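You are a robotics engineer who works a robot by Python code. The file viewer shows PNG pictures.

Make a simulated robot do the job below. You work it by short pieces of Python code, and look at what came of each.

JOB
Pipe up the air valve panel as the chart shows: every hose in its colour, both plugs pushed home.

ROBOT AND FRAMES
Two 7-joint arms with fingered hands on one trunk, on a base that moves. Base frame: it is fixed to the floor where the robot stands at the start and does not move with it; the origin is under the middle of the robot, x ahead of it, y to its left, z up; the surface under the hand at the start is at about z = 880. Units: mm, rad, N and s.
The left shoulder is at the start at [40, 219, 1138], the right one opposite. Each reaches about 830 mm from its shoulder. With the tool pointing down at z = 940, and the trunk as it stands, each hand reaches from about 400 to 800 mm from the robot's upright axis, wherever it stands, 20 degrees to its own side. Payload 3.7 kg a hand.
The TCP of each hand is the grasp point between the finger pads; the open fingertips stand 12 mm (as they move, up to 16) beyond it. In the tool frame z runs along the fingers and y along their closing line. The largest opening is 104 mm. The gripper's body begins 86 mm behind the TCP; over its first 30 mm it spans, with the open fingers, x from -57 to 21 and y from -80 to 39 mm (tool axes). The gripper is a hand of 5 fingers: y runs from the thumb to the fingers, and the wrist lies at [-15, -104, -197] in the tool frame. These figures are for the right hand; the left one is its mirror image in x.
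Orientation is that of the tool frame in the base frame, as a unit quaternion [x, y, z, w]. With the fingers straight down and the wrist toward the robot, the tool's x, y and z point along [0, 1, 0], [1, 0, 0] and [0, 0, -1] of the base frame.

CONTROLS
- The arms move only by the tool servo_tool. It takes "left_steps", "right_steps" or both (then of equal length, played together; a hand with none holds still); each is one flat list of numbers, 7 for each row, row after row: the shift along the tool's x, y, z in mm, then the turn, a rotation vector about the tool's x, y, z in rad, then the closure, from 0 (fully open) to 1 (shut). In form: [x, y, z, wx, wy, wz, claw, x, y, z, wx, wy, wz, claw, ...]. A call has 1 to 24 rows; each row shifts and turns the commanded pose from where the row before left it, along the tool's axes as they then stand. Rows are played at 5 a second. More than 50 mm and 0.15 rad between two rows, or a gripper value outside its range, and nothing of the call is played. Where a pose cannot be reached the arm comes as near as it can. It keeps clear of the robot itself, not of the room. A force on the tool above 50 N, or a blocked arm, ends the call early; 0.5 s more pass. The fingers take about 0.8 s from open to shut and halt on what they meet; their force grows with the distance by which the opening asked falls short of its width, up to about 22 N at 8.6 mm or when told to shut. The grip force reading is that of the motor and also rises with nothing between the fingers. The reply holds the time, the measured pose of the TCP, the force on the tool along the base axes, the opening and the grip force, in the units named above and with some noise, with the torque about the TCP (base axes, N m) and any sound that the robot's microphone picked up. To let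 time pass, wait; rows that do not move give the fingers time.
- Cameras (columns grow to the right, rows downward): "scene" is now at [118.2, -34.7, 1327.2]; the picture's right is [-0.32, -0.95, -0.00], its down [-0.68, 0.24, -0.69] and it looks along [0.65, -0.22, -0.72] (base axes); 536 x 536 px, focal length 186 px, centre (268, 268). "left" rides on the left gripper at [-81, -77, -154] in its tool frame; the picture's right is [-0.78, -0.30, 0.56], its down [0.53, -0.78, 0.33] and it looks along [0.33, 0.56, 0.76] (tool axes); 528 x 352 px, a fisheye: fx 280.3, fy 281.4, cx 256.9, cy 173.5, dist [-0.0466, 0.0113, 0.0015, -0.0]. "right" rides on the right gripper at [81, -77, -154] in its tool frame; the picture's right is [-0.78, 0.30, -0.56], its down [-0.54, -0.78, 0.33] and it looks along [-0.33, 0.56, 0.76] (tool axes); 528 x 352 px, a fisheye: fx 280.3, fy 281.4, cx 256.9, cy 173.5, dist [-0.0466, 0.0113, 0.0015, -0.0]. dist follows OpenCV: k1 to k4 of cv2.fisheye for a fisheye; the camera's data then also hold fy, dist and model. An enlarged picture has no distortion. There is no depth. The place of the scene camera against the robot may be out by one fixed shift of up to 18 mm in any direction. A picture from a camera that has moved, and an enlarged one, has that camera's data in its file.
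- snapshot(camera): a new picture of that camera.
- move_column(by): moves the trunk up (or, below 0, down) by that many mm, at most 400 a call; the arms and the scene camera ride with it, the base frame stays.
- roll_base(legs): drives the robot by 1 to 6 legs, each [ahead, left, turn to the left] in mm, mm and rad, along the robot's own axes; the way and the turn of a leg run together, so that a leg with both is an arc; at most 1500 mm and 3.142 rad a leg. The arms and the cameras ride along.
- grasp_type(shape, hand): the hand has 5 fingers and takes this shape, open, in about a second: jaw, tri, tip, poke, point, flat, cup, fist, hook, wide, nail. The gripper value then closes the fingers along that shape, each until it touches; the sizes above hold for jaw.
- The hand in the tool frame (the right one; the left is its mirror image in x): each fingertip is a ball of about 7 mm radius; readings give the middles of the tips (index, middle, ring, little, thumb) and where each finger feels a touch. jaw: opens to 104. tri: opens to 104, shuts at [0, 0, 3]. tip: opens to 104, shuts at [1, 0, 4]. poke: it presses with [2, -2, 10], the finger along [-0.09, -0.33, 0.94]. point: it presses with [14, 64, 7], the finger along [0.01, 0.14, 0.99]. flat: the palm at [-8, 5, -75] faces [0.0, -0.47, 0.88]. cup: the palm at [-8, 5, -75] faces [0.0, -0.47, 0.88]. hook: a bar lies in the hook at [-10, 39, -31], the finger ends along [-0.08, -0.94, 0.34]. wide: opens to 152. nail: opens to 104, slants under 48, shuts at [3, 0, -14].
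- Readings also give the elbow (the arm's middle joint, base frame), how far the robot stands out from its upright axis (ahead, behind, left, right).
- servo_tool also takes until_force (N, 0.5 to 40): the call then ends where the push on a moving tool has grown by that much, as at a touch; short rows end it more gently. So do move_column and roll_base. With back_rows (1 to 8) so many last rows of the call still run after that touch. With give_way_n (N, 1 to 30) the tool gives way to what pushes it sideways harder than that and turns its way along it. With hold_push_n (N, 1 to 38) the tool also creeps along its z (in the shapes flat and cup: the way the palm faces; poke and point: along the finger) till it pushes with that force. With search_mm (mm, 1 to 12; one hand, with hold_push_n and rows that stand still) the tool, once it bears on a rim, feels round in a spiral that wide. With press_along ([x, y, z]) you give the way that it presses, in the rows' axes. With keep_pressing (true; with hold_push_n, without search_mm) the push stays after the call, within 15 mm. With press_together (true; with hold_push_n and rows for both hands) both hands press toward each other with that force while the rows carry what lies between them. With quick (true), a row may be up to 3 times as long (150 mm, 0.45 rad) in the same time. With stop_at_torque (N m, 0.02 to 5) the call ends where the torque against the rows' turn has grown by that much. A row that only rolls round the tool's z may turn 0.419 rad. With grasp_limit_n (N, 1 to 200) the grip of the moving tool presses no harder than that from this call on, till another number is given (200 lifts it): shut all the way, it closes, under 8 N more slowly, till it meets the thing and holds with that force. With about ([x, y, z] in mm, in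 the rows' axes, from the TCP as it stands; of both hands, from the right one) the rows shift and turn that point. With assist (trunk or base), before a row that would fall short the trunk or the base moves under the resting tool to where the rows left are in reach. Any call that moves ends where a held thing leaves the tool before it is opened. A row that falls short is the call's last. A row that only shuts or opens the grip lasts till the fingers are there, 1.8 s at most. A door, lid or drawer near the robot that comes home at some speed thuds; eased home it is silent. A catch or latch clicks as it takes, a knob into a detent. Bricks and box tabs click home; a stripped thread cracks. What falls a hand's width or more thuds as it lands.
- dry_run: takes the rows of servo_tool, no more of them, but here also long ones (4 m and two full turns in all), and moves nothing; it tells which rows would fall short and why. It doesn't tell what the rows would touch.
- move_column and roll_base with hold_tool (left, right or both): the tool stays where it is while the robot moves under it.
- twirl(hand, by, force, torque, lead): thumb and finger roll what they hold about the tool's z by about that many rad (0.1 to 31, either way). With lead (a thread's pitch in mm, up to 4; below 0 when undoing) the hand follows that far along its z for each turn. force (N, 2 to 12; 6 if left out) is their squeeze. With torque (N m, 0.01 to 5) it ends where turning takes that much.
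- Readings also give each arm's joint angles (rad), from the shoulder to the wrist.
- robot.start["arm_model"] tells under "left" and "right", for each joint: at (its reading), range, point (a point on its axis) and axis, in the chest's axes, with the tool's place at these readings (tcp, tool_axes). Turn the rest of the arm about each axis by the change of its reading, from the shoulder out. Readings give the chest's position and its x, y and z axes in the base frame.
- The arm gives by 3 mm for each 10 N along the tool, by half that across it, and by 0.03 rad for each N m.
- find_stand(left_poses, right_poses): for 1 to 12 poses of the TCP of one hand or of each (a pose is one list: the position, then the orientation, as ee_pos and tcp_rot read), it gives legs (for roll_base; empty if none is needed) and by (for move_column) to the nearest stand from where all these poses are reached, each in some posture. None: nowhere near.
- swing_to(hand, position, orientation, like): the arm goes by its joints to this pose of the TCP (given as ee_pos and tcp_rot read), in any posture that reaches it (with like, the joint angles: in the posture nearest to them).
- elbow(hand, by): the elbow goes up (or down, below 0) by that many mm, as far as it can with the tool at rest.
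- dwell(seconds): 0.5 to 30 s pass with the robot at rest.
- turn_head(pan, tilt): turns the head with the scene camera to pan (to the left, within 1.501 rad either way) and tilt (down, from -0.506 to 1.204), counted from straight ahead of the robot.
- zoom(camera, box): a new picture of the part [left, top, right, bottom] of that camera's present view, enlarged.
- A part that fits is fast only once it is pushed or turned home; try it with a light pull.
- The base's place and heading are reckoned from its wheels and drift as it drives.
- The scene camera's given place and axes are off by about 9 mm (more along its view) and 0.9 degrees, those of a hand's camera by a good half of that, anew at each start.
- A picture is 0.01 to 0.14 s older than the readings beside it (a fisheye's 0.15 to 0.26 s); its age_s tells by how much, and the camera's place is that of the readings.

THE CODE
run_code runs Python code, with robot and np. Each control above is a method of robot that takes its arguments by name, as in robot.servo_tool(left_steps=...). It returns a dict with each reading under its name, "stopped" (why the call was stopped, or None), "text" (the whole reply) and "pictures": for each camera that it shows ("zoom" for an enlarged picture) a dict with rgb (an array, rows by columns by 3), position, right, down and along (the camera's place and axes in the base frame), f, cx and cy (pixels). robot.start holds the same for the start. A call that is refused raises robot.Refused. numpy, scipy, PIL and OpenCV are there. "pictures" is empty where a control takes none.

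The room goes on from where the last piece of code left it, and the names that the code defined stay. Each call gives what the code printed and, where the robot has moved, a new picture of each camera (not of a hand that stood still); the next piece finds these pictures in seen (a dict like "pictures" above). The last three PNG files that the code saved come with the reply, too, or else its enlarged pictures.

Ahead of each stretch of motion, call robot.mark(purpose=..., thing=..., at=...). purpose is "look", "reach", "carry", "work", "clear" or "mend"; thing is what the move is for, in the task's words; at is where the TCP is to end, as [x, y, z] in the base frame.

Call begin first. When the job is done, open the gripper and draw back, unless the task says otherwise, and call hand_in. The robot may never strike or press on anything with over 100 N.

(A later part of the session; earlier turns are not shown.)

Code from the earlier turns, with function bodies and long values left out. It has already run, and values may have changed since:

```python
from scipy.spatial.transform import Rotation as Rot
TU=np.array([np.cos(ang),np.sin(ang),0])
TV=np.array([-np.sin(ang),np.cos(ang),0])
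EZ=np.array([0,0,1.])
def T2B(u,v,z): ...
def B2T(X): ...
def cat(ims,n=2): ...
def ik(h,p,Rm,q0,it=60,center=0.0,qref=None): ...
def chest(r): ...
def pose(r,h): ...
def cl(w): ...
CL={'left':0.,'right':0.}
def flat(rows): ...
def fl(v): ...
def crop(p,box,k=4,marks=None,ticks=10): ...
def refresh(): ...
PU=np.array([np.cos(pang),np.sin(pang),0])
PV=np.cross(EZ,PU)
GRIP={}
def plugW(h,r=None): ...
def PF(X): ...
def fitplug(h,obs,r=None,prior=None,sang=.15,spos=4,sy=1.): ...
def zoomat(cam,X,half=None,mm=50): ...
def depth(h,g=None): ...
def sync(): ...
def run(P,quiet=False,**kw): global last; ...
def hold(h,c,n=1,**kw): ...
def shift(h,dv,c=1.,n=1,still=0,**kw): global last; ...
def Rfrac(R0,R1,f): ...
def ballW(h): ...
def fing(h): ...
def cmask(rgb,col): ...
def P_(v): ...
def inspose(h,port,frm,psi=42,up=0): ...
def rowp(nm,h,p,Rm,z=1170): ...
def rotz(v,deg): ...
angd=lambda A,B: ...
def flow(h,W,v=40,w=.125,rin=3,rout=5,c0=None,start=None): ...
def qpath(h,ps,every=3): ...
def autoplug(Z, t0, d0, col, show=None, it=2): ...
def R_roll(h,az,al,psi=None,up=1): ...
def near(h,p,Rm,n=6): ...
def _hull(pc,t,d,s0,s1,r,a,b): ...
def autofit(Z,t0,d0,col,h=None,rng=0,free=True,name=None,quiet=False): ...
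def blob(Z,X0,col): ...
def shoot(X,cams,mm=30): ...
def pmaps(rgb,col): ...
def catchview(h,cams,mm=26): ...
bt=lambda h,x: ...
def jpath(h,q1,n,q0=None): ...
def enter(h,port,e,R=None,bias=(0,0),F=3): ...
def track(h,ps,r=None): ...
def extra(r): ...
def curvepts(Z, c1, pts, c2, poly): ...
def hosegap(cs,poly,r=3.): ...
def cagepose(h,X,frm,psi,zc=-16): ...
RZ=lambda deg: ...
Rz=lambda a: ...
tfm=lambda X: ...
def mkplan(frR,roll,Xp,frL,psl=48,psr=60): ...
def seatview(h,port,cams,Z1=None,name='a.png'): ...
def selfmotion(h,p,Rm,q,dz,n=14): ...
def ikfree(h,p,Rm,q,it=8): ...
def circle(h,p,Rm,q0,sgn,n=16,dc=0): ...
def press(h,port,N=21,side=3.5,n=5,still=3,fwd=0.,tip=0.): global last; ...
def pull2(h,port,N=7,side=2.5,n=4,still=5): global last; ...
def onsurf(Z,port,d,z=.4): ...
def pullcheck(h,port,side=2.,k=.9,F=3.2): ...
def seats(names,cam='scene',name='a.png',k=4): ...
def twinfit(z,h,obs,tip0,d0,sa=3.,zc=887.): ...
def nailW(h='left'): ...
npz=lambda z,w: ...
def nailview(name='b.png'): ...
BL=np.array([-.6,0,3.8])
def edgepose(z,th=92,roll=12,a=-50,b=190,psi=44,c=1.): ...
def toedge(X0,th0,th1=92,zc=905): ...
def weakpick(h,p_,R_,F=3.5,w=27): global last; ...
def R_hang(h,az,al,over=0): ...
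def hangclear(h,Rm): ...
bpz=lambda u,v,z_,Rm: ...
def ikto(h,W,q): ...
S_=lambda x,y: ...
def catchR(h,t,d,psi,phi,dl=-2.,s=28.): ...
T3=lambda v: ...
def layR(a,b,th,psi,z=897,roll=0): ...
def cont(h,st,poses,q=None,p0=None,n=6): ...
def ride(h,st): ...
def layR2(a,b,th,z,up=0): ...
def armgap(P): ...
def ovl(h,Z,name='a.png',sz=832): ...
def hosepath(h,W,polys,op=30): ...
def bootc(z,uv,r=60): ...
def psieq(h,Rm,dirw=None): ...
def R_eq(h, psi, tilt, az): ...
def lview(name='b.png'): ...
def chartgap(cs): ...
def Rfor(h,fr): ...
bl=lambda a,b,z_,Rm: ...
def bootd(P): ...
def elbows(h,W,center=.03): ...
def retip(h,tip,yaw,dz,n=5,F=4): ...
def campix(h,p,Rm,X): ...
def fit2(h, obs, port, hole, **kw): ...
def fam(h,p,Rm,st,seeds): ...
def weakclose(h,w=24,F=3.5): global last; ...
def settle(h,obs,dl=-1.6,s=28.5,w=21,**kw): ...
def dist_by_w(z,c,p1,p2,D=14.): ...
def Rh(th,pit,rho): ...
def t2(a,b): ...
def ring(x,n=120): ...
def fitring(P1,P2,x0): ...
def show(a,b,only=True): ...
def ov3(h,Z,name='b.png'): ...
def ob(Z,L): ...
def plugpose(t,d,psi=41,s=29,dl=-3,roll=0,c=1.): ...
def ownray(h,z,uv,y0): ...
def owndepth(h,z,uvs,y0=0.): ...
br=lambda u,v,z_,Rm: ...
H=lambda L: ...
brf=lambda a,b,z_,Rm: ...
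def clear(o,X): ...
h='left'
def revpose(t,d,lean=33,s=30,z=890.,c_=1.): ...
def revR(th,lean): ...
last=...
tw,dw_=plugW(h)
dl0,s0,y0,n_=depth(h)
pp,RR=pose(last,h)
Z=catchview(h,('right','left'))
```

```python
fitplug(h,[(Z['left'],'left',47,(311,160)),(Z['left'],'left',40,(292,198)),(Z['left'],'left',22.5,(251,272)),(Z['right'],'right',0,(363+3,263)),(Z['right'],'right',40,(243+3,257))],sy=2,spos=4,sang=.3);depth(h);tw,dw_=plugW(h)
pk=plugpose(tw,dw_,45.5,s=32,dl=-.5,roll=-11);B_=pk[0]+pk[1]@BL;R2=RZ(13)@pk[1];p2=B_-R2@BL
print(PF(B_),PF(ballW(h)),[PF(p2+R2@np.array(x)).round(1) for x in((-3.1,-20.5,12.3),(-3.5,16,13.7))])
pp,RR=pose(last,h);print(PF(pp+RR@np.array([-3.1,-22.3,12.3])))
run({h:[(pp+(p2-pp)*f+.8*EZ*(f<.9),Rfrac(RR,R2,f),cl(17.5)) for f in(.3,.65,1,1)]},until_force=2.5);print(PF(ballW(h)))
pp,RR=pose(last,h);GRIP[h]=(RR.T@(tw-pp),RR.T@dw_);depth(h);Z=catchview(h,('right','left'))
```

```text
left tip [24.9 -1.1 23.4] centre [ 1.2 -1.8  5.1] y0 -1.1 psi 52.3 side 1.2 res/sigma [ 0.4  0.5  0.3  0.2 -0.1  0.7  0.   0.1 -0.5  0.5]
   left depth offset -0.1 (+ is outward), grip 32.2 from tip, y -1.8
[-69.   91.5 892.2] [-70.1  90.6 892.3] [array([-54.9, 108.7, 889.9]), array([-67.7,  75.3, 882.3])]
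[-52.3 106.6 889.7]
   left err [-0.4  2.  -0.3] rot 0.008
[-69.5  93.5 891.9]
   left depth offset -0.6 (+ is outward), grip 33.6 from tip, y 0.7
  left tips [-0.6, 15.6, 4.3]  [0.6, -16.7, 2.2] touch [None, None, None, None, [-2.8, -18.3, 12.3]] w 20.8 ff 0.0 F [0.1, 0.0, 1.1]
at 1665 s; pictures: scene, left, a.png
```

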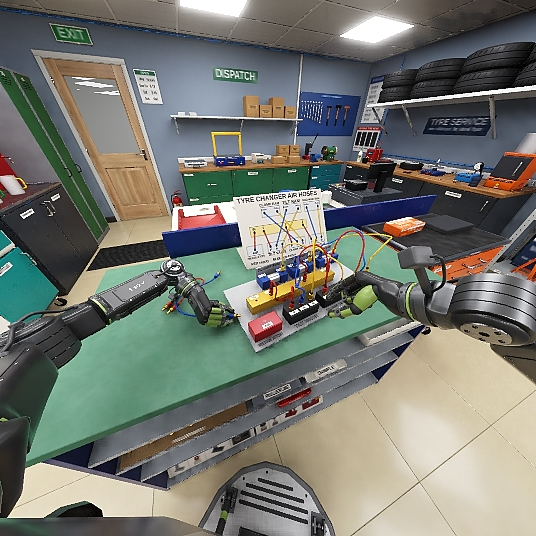

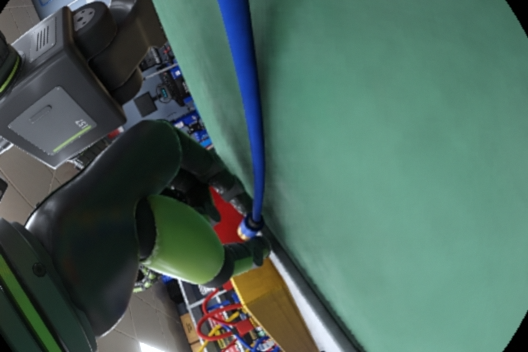

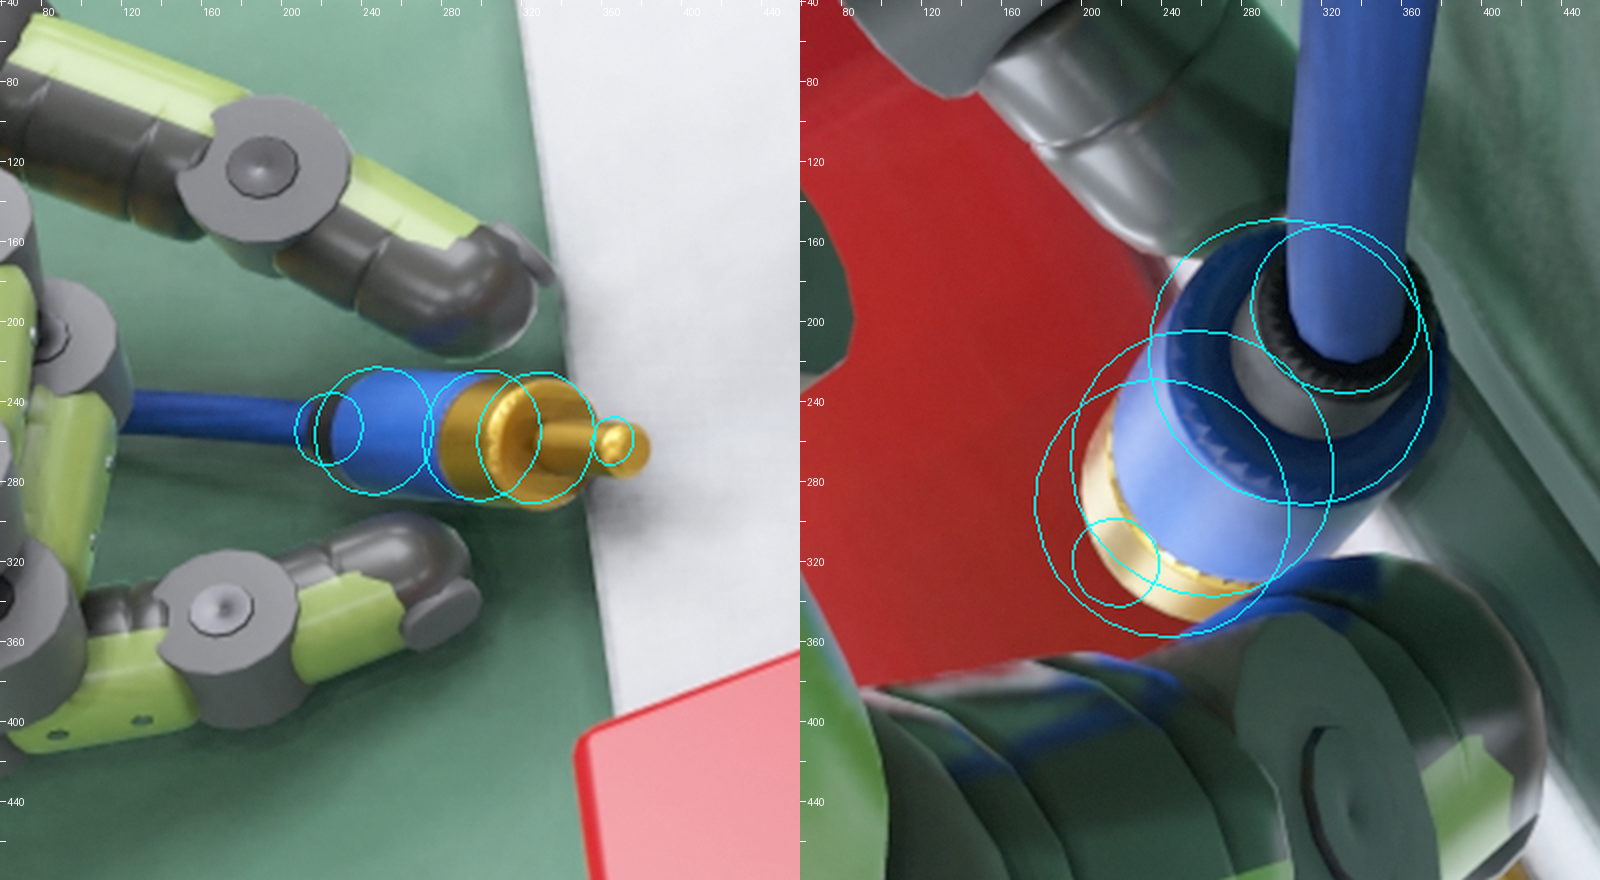

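```python
owndepth(h,Z['left'],[(336,202),(314,223),(271,272)],y0=.5)
shift(h,-1.5*PU-.6*PV,c=cl(17.5),n=1,still=1);print(PF(ballW(h)));pp,RR=pose(last,h);GRIP[h]=(RR.T@(tw-pp),RR.T@dw_);depth(h);Z=catchview(h,('right','left'))
```

```text
[2.7, 1.2, -1.4] [array([-7. ,  0.5,  1.7]), array([-3.3,  0.5,  3. ]), array([5.4, 0.5, 7.2])]
[-69.8  90.7 892. ]
   left depth offset -0.3 (+ is outward), grip 32.1 from tip, y -1.6
  left tips [-0.6, 15.6, 4.3]  [0.0, -17.8, 3.1] touch [None, None, None, None, [-3.0, -20.4, 12.3]] w 18.7 ff 0.1 F [0.6, 0.1, 0.2]
at 1665 s; pictures: scene, a.png
```

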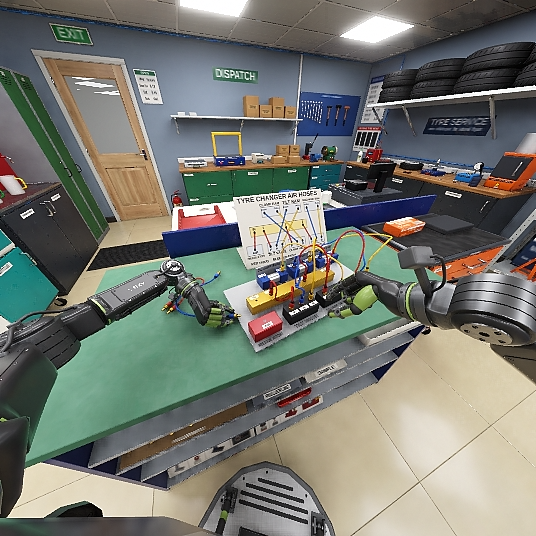

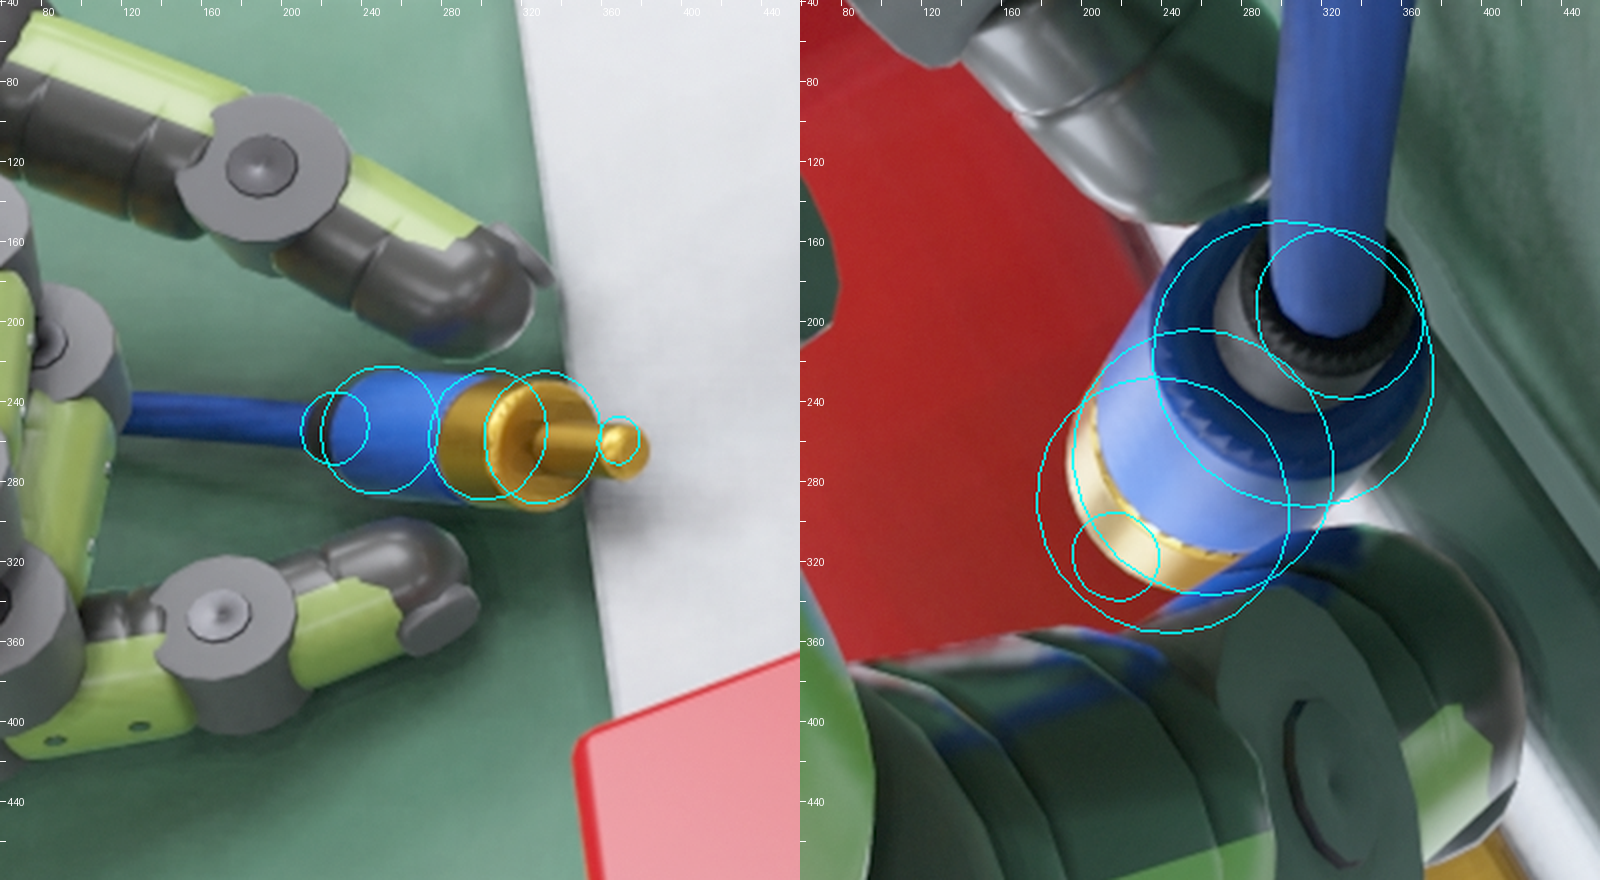

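```python
shift(h,-1.8*PU+.7*PV+.2*EZ,c=cl(17.5),n=1,still=2);print(PF(ballW(h)));pp,RR=pose(last,h);GRIP[h]=(RR.T@(tw-pp),RR.T@dw_);depth(h);Z=catchview(h,('right','left'))
```

```text
[-71.3  92.5 891.1]
   left depth offset -0.6 (+ is outward), grip 34.6 from tip, y -1.2
  left tips [-0.6, 15.6, 4.3]  [-0.8, -17.5, 3.4] touch None w 18.3 ff 0.0 F [-1.1, 0.3, -0.3]
at 1666 s; pictures: scene, a.png
```

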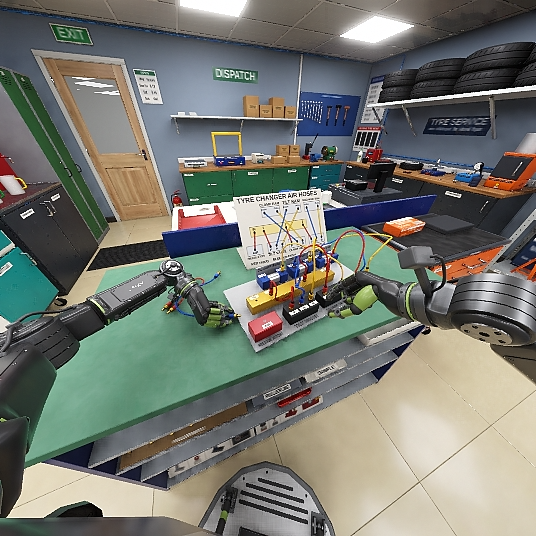

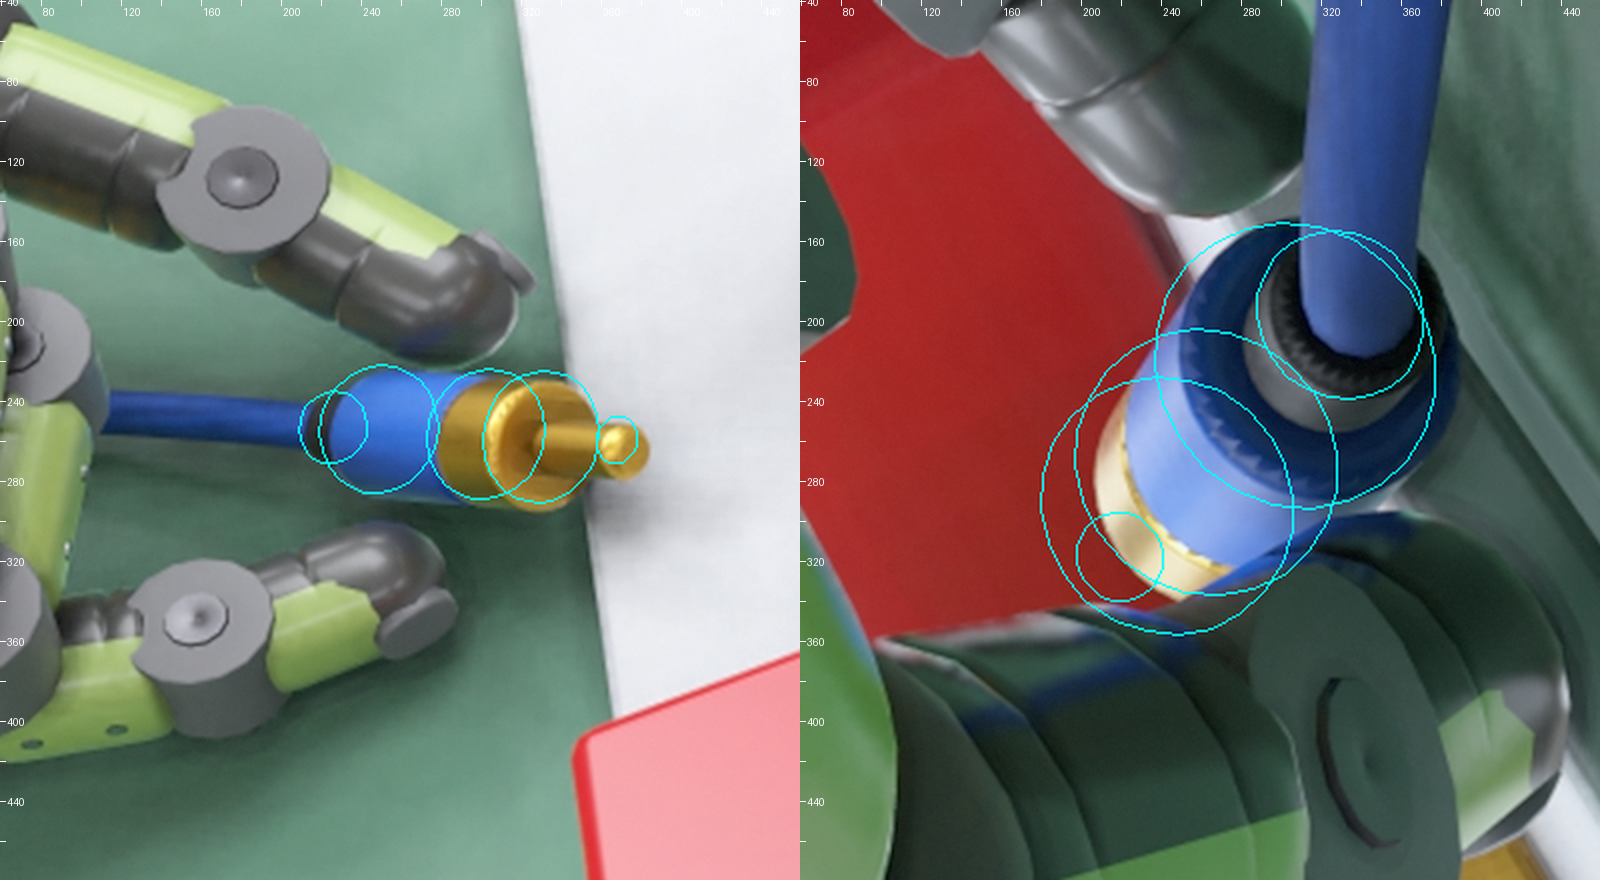

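```python
fitplug(h,[(Z['left'],'left',47,(340,200)),(Z['left'],'left',40,(319,221)),(Z['left'],'left',22.5,(277,272)),(Z['right'],'right',0,(374-6,264-3)),(Z['right'],'right',40,(254-6,257-3))],sy=4,spos=4,sang=.3);depth(h)
for y_,uv in((-4.,(340,200)),(-2.5,(319,221)),(1.3,(277,272))): owndepth(h,Z['left'],[uv],y0=y_)
```

```text
left tip [24.6  5.7 25.9] centre [ 2.6 -0.7  6.6] y0 -1.0 psi 48.7 side 12.5 res/sigma [ 0.  -0.   0.1 -0.1 -0.2 -0.5  0.  -0.1  0.1 -0.2]
   left depth offset -0.0 (+ is outward), grip 34.0 from tip, y -1.6
[0.3] [array([-9.4, -4. , -3.5])]
[0.3] [array([-4.2, -2.5,  1. ])]
[0.9] [array([ 9.4,  1.3, 13.9])]
at 1666 s; pictures: none, as the robot has not moved
```

```python
tw,dw_=plugW(h);dl0,s0,y0,n_=depth(h);pp,RR=pose(last,h);B_=pp+RR@BL;R2=Rot.from_rotvec(-np.radians(3.5)*dw_).as_matrix()@RR;p2=B_+1.0*(RR@n_)-.6*RR[:,1]-R2@BL
print([round((R_@np.array([-3.5,16,13.7])+p_)[2],1) for p_,R_ in((pp,RR),(p2,R2))])
run({h:[(p2,R2,cl(17.5))]*3});print(PF(ballW(h)));fing(h)
pp,RR=pose(last,h);GRIP[h]=(RR.T@(tw-pp),RR.T@dw_)
if last['left_touch'] is None: hold(h,1.,n=1,grasp_limit_n=8)
Z=catchview(h,('right','left'))
```

```text
left depth offset -0.0 (+ is outward), grip 34.0 from tip, y -1.6
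[np.float64(881.1), np.float64(881.0)]
   left err [0.3 0.7 0.6] rot 0.007
[-70.4  93.8 890.9]
  left tips [-0.6, 15.6, 4.3]  [-0.2, -16.8, 3.2] touch None w 17.2 ff 0.1 F [0.7, 0.0, 0.7]
Traceback (most recent call last):
  File "code767", line 6, in <module>
    if last['left_touch'] is None: hold(h,1.,n=1,grasp_limit_n=8)
       ~~~~^^^^^^^^^^^^^^
KeyError: 'left_touch'
at 1667 s; pictures: scene, left
```

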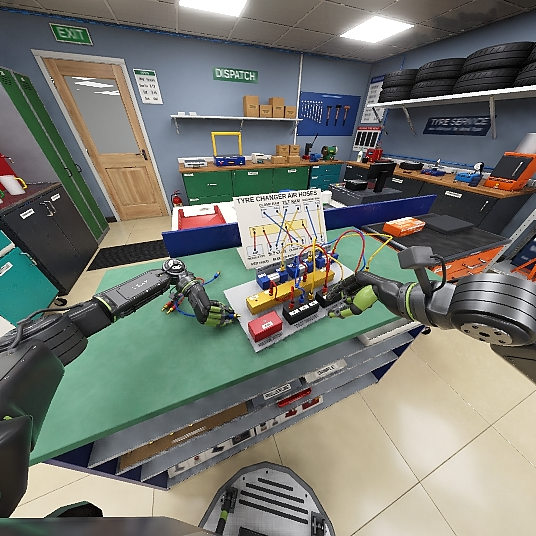

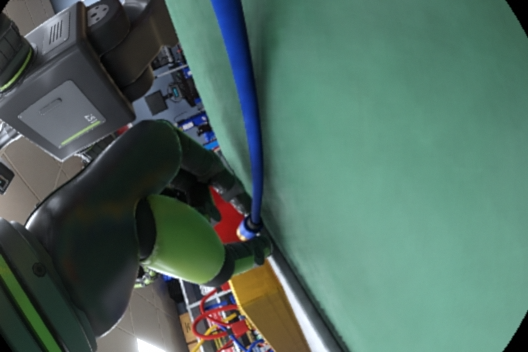

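```python
hold(h,1.,n=1,grasp_limit_n=8);Z=catchview(h,('right','left'))
```

```text
left tips [-1.1, 12.1, 3.2]  [0.2, -11.7, 3.3] touch [[-0.5, 8.0, 4.0], None, None, None, [-1.0, -6.5, 2.4]] w 11.1 ff 8.5 F [-0.6, 0.2, 0.0]
at 1668 s; pictures: scene, left, a.png
```

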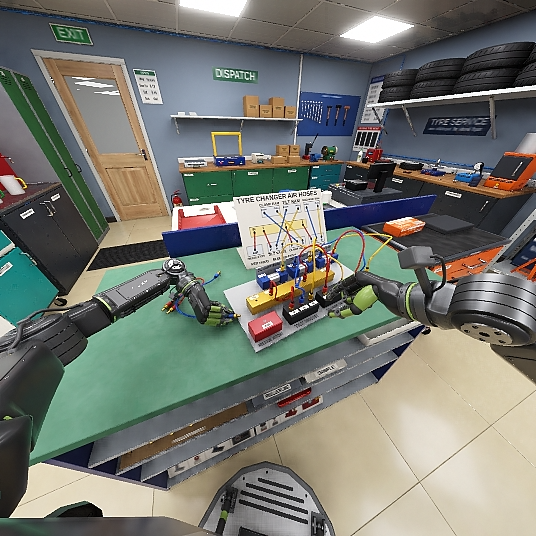

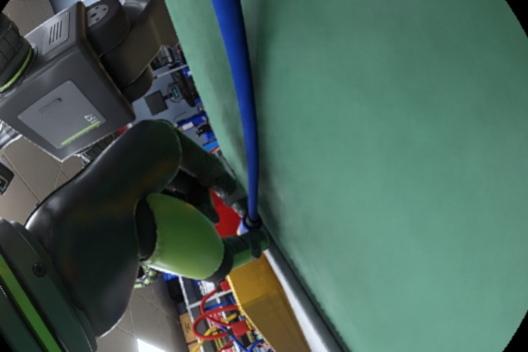

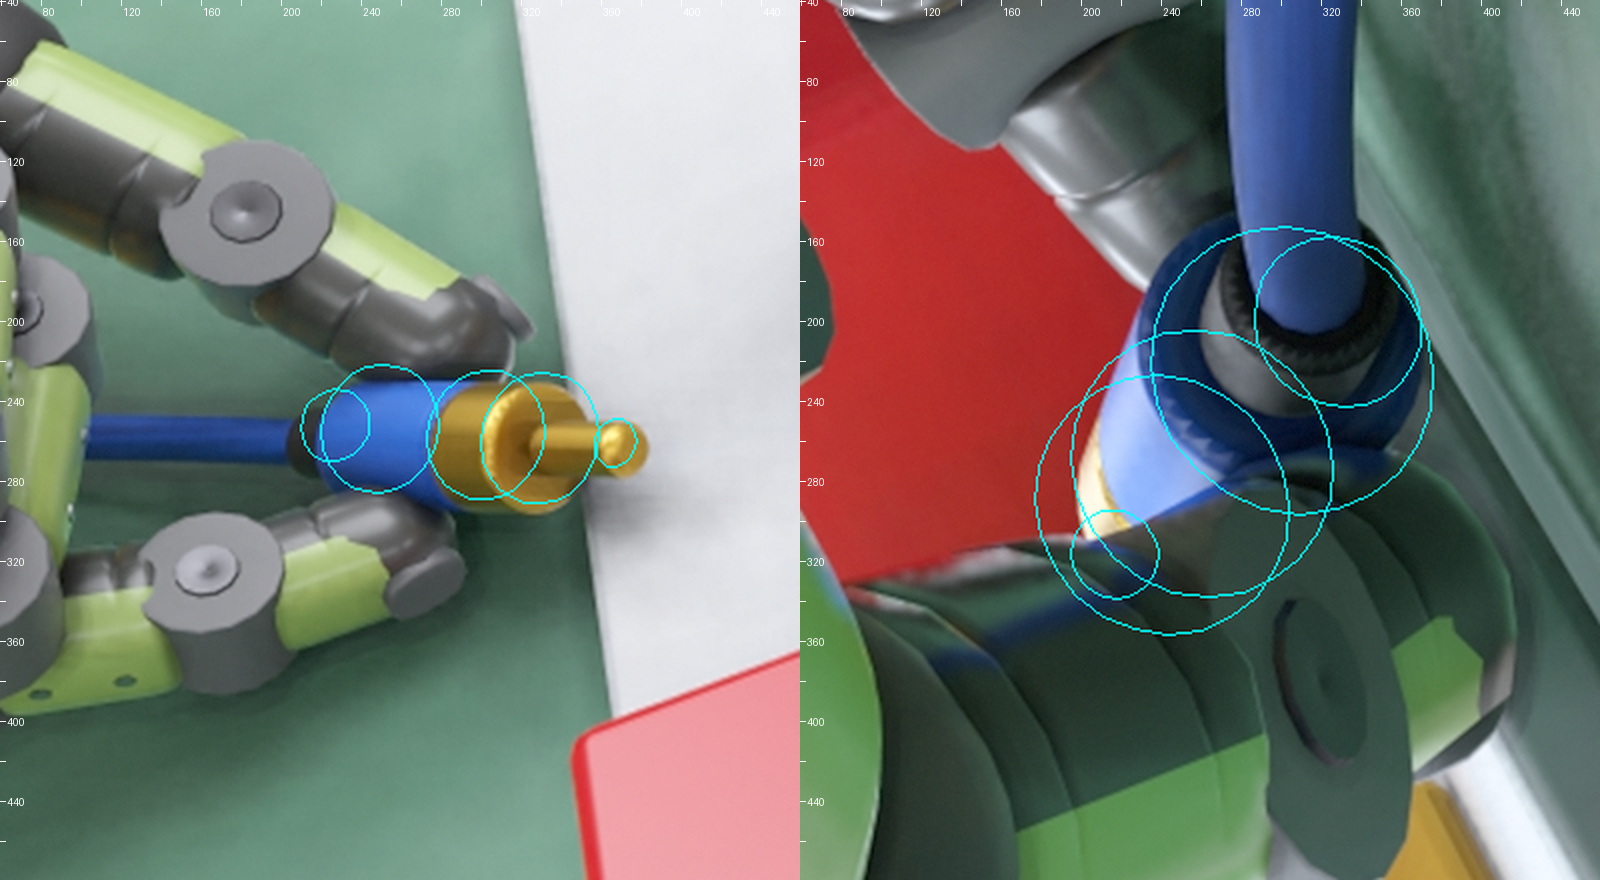

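```python
fitplug(h,[(Z['left'],'left',47,(316,189)),(Z['left'],'left',40,(300,215)),(Z['left'],'left',22.5,(265,268)),(Z['right'],'right',0,(374-6,264-3)),(Z['right'],'right',40,(247-6,261-3))],sy=1,spos=4,sang=.3);dl0=depth(h)[0]
if dl0>-2.3:
    robot.mark(purpose='carry',thing='blue hose for clamp valve A to clamp ram PUSH',at=fl(pose(last,h)[0]+14*EZ))
    shift(h,14*EZ,n=2,still=1,grasp_limit_n=200);print(PF(ballW(h)));Z=catchview(h,('right','left'))
```

```text
left tip [23.9  6.9 25.5] centre [2.5 1.2 5.2] y0 0.5 psi 46.5 side 10.9 res/sigma [ 0.2 -0.   0.1 -0.3 -0.  -0.5  0.  -0.1  0.1 -0.6]
   left depth offset -1.1 (+ is outward), grip 33.4 from tip, y 0.6
[-71.   92.9 903.8]
  left tips [-1.6, 10.7, 4.4]  [-0.4, -11.3, 2.3] touch [[0.2, 7.7, 4.2], None, None, None, [-1.5, -6.5, 2.9]] w 8.3 ff 21.7 F [-0.5, -0.4, -0.1]
at 1669 s; pictures: scene, left, a.png
```

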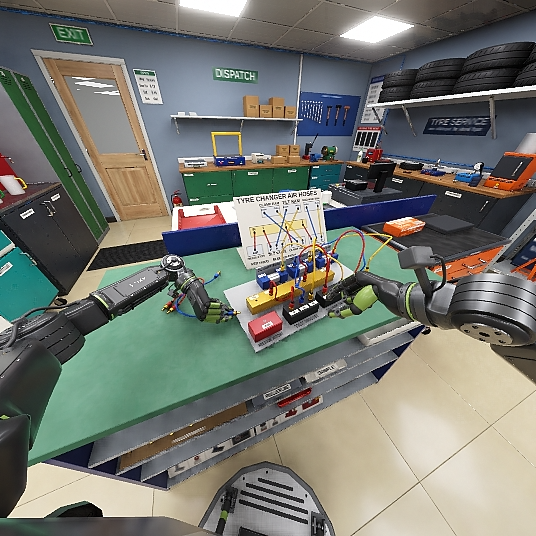

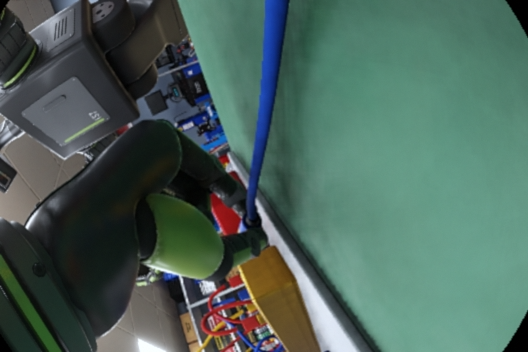

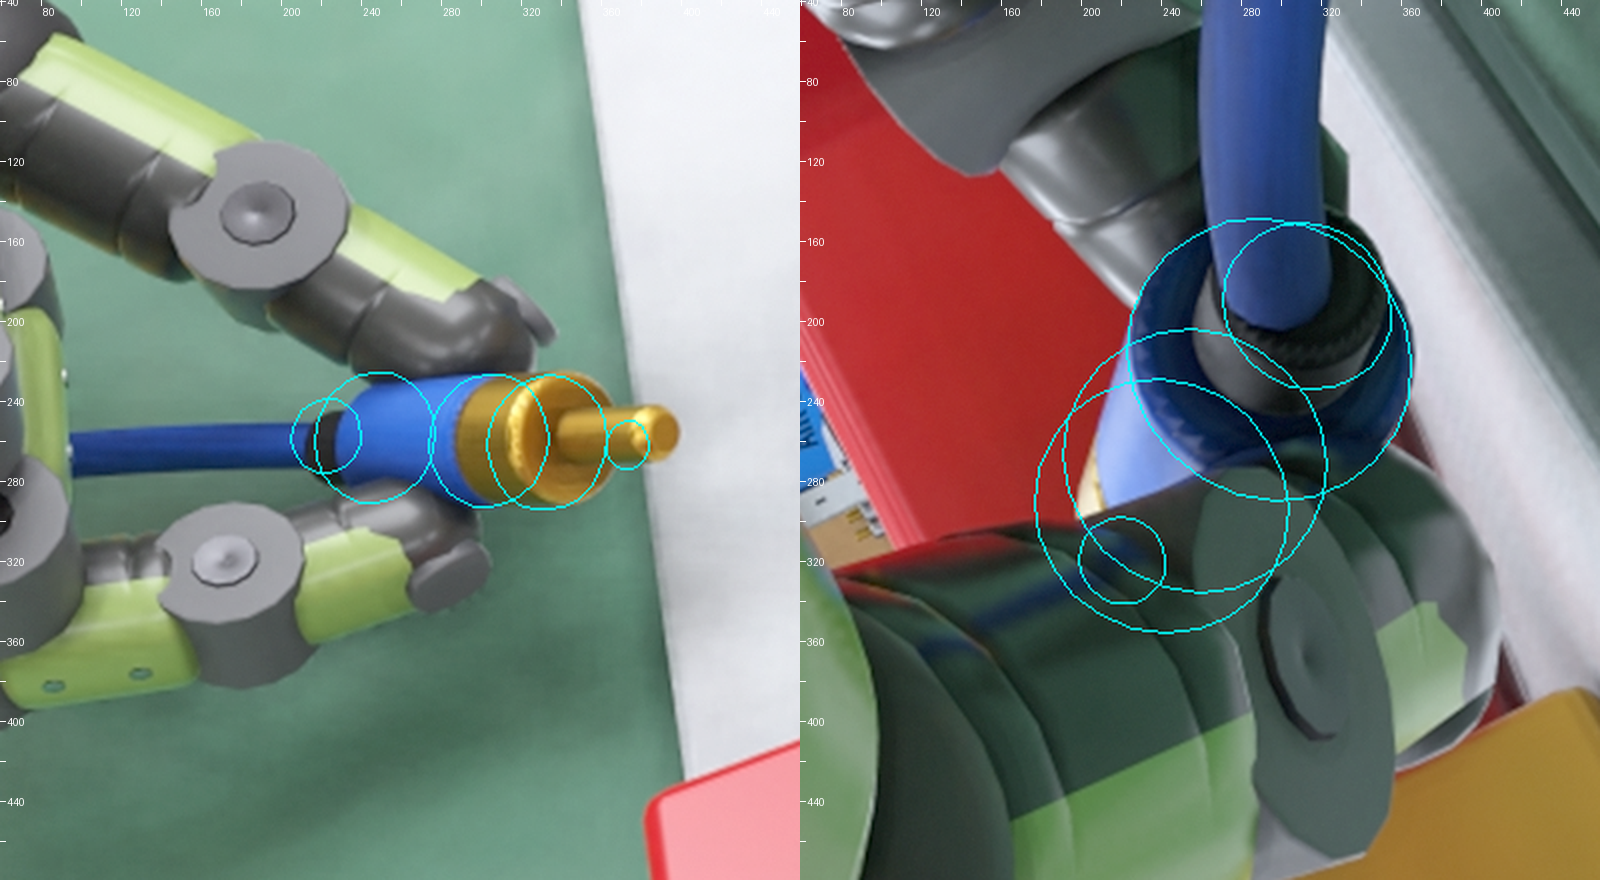

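```python
fitplug(h,[(Z['left'],'left',47,(308,185)),(Z['left'],'left',40,(294,214)),(Z['left'],'left',22.5,(266,272)),(Z['right'],'right',0,(389-6,256-3)),(Z['right'],'right',40,(254-6,259-3))],sy=1,spos=4,sang=.3);depth(h)
c,Cm=chest(last);print(np.round(last['left_joint angles'],2))
Rh3=R_eq('left',33,27,-10);Wt=bpz(500,140,1450,Rh3)
q1,e,er=ik(h,Cm.T@(Wt[0]-c),Cm.T@Wt[1],np.array([1.1,.6,-.5,1.5,.3,1.1,.3]),it=60,center=0.)
J=jpath(h,q1,8);pos=[(408,190,968),(395,186,1040),(386,180,1115),(384,174,1190),(392,168,1262),(414,160,1335),(452,150,1400),(500,140,1450)]
PL=flow(h,[bpz(*x,b) for x,(a,b,_) in zip(pos,J)],v=30,w=.125,rin=2,rout=8);print(len(PL));track(h,PL);elbows(h,PL,.0);print(min(armgap({h:PL})))
robot.mark(purpose='carry',thing='blue hose for clamp valve A to clamp ram PUSH',at=fl(PL[-1][0]))
run({h:PL});fing(h);print(B2T(np.array(last['left_elbow'])),np.round(last['left_joint angles'],2));refresh()
Z={k:zoomat(k,T2B(490,130,1100),mm=200) for k in('scene','right')}
cat([crop(Z[k],(0,0,520,520),2,ticks=20) for k in Z],2).resize((1872,936)).save('a.png');Zl=lview('b.png')
```

```text
left tip [23.9  4.5 26.6] centre [2.8 0.4 5.7] y0 0.1 psi 45.4 side 7.7 res/sigma [ 0.2  0.7  0.3  0.5  0.   0.5  0.   0.  -0.4  0.6]
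   left depth offset -1.0 (+ is outward), grip 33.8 from tip, y -0.1
[ 1.   0.9 -1.   1.2 -0.8  1.6  0.1]
25
  track left end [ 1.21  0.45 -0.63  1.42  0.42  1.06  0.26] min margin 0.37 maxerr 0.0 elbow over table z 1063
[[  73   45   25   21   36   78  144  197  216]
 [ 107   98   90   89   97  114  130  133  132]
 [1063 1070 1078 1081 1080 1077 1080 1086 1089]]
228
   left err [ 0.1 -0.8  0.2] rot 0.008
  left tips [-1.6, 10.7, 4.4]  [-0.4, -11.3, 2.3] touch [[0.1, 8.0, 3.8], None, None, None, [-0.7, -5.6, 3.3]] w 8.3 ff 22.2 F [0.5, 0.4, -0.6]
[ 218.   129.  1089.3] [ 1.2  0.4 -0.6  1.4  0.4  1.1  0.3]
at 1681 s; pictures: scene, left, a.png, b.png
```

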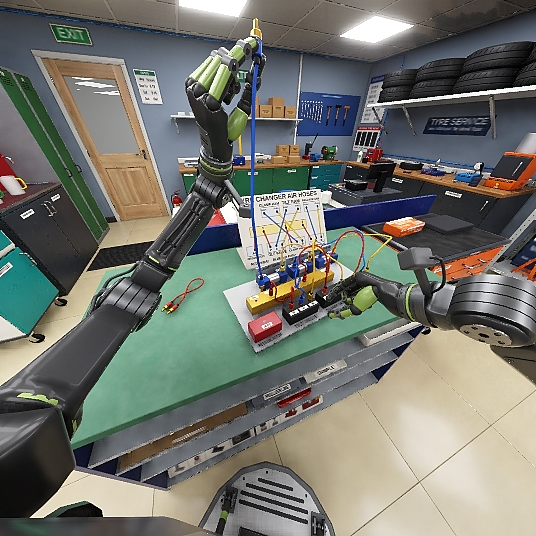

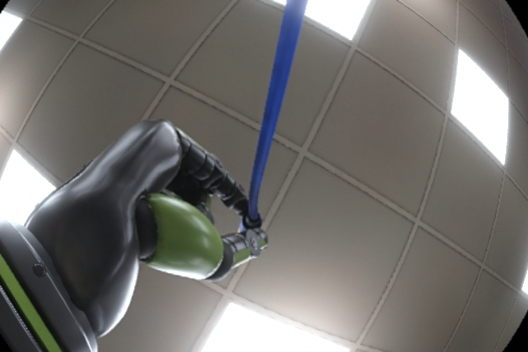

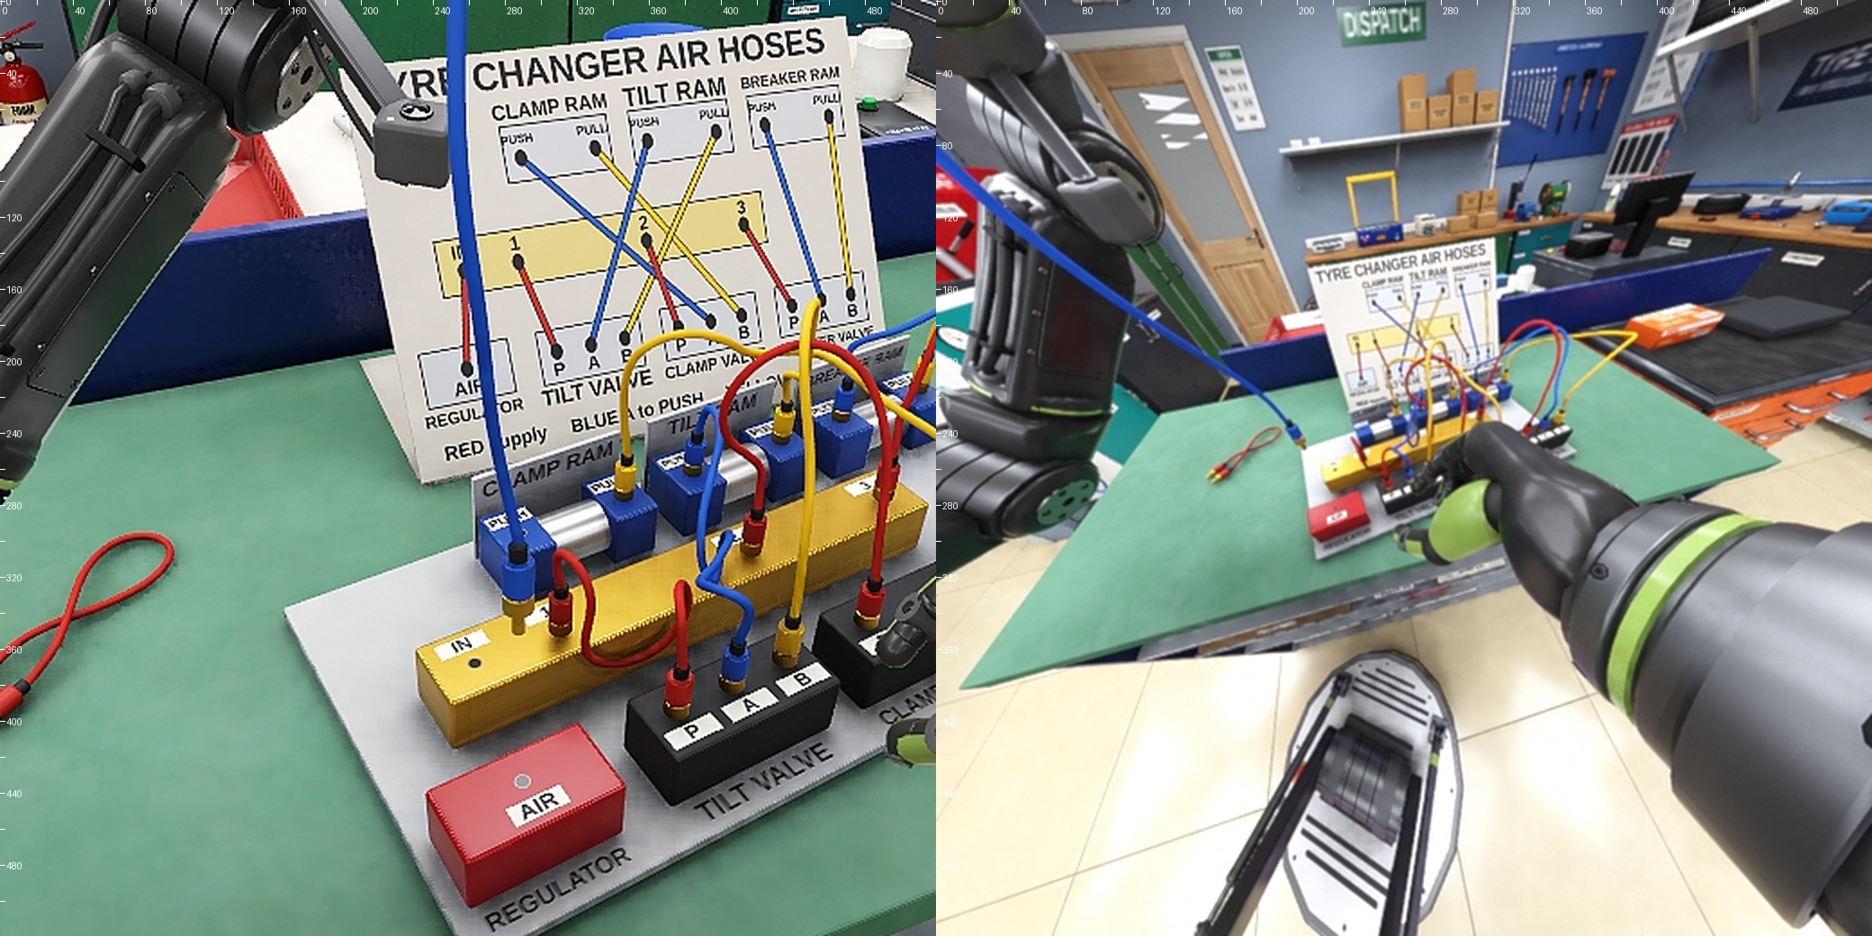

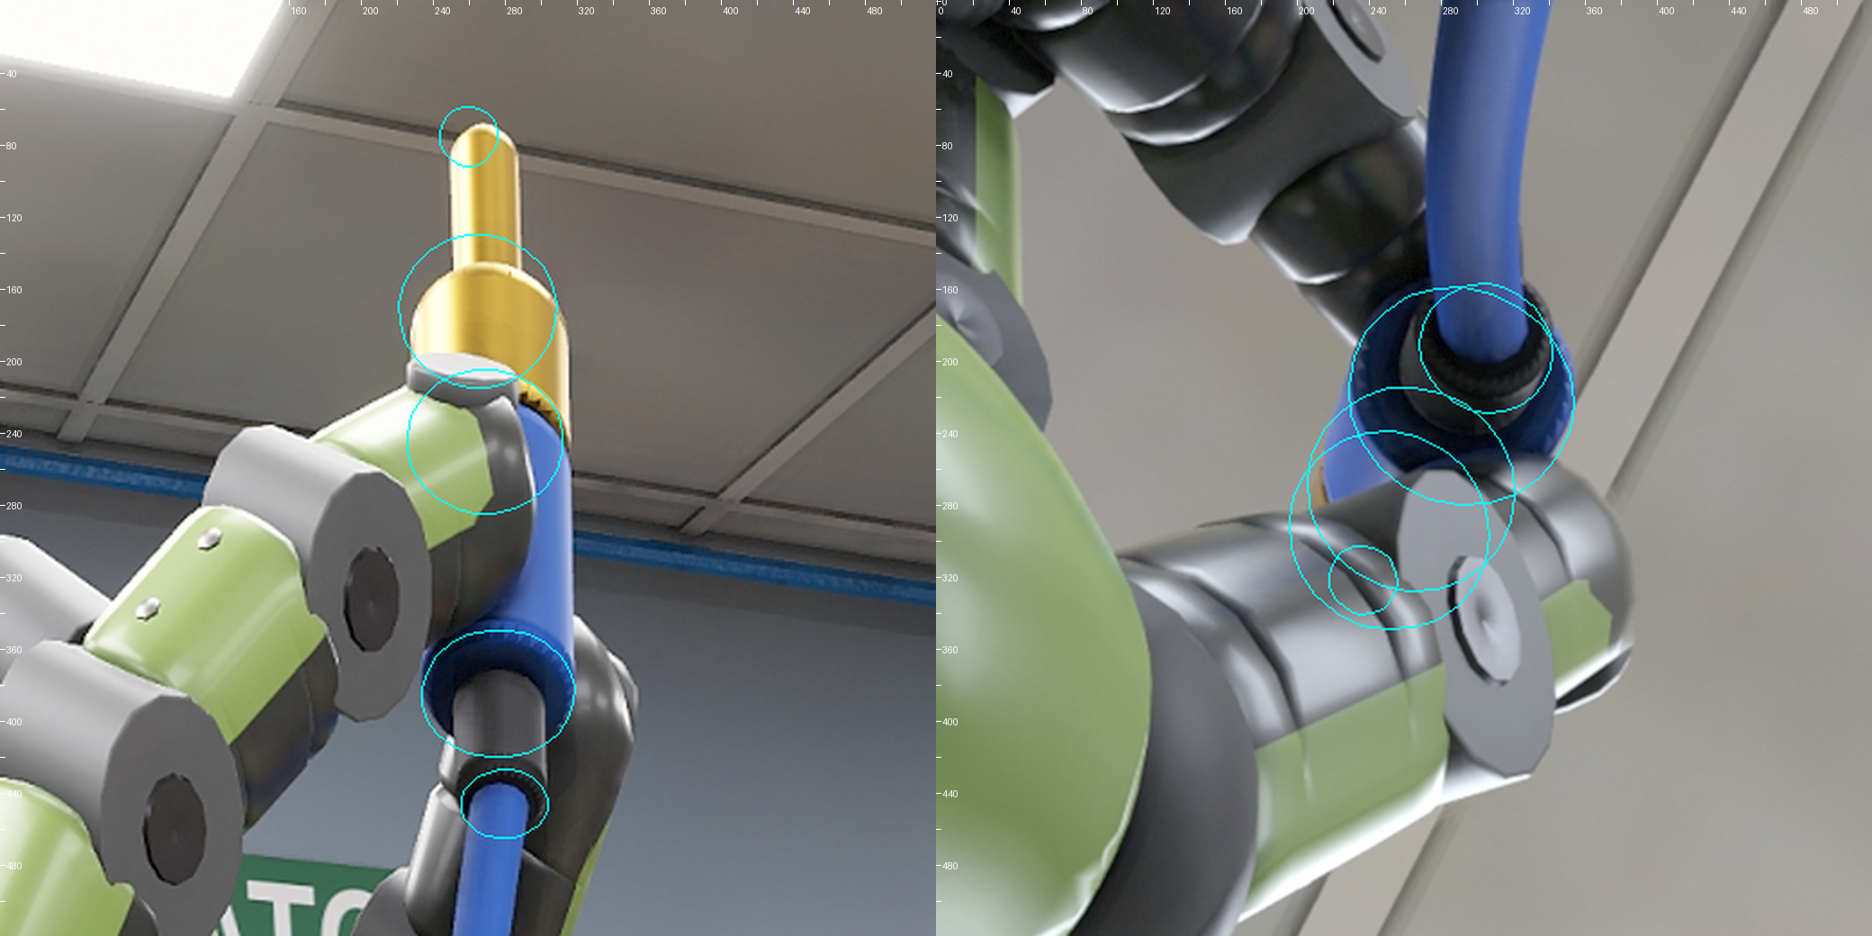

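```python
X0=T2B(505,120,1055)
last=robot.dwell(seconds=5);sync();refresh();Za={k:zoomat(k,X0,mm=55) for k in('scene','right')}
last=robot.dwell(seconds=.5);sync();refresh();Z={k:zoomat(k,X0,mm=55) for k in('scene','right')};fing('left')
cat([crop(Zz[k],(0,0,520,520),2,ticks=20) for Zz in(Z,Za) for k in Z],2).resize((1872,1872)).crop((0,0,1872,1500)).save('a.png')
```

```text
left tips [-1.6, 10.7, 4.4]  [-0.4, -11.3, 2.3] touch [[0.2, 8.4, 4.6], None, None, None, [-1.2, -6.5, 1.7]] w 8.1 ff 21.5 F [-0.2, 0.1, -0.1]
at 1687 s; pictures: scene, a.png
```

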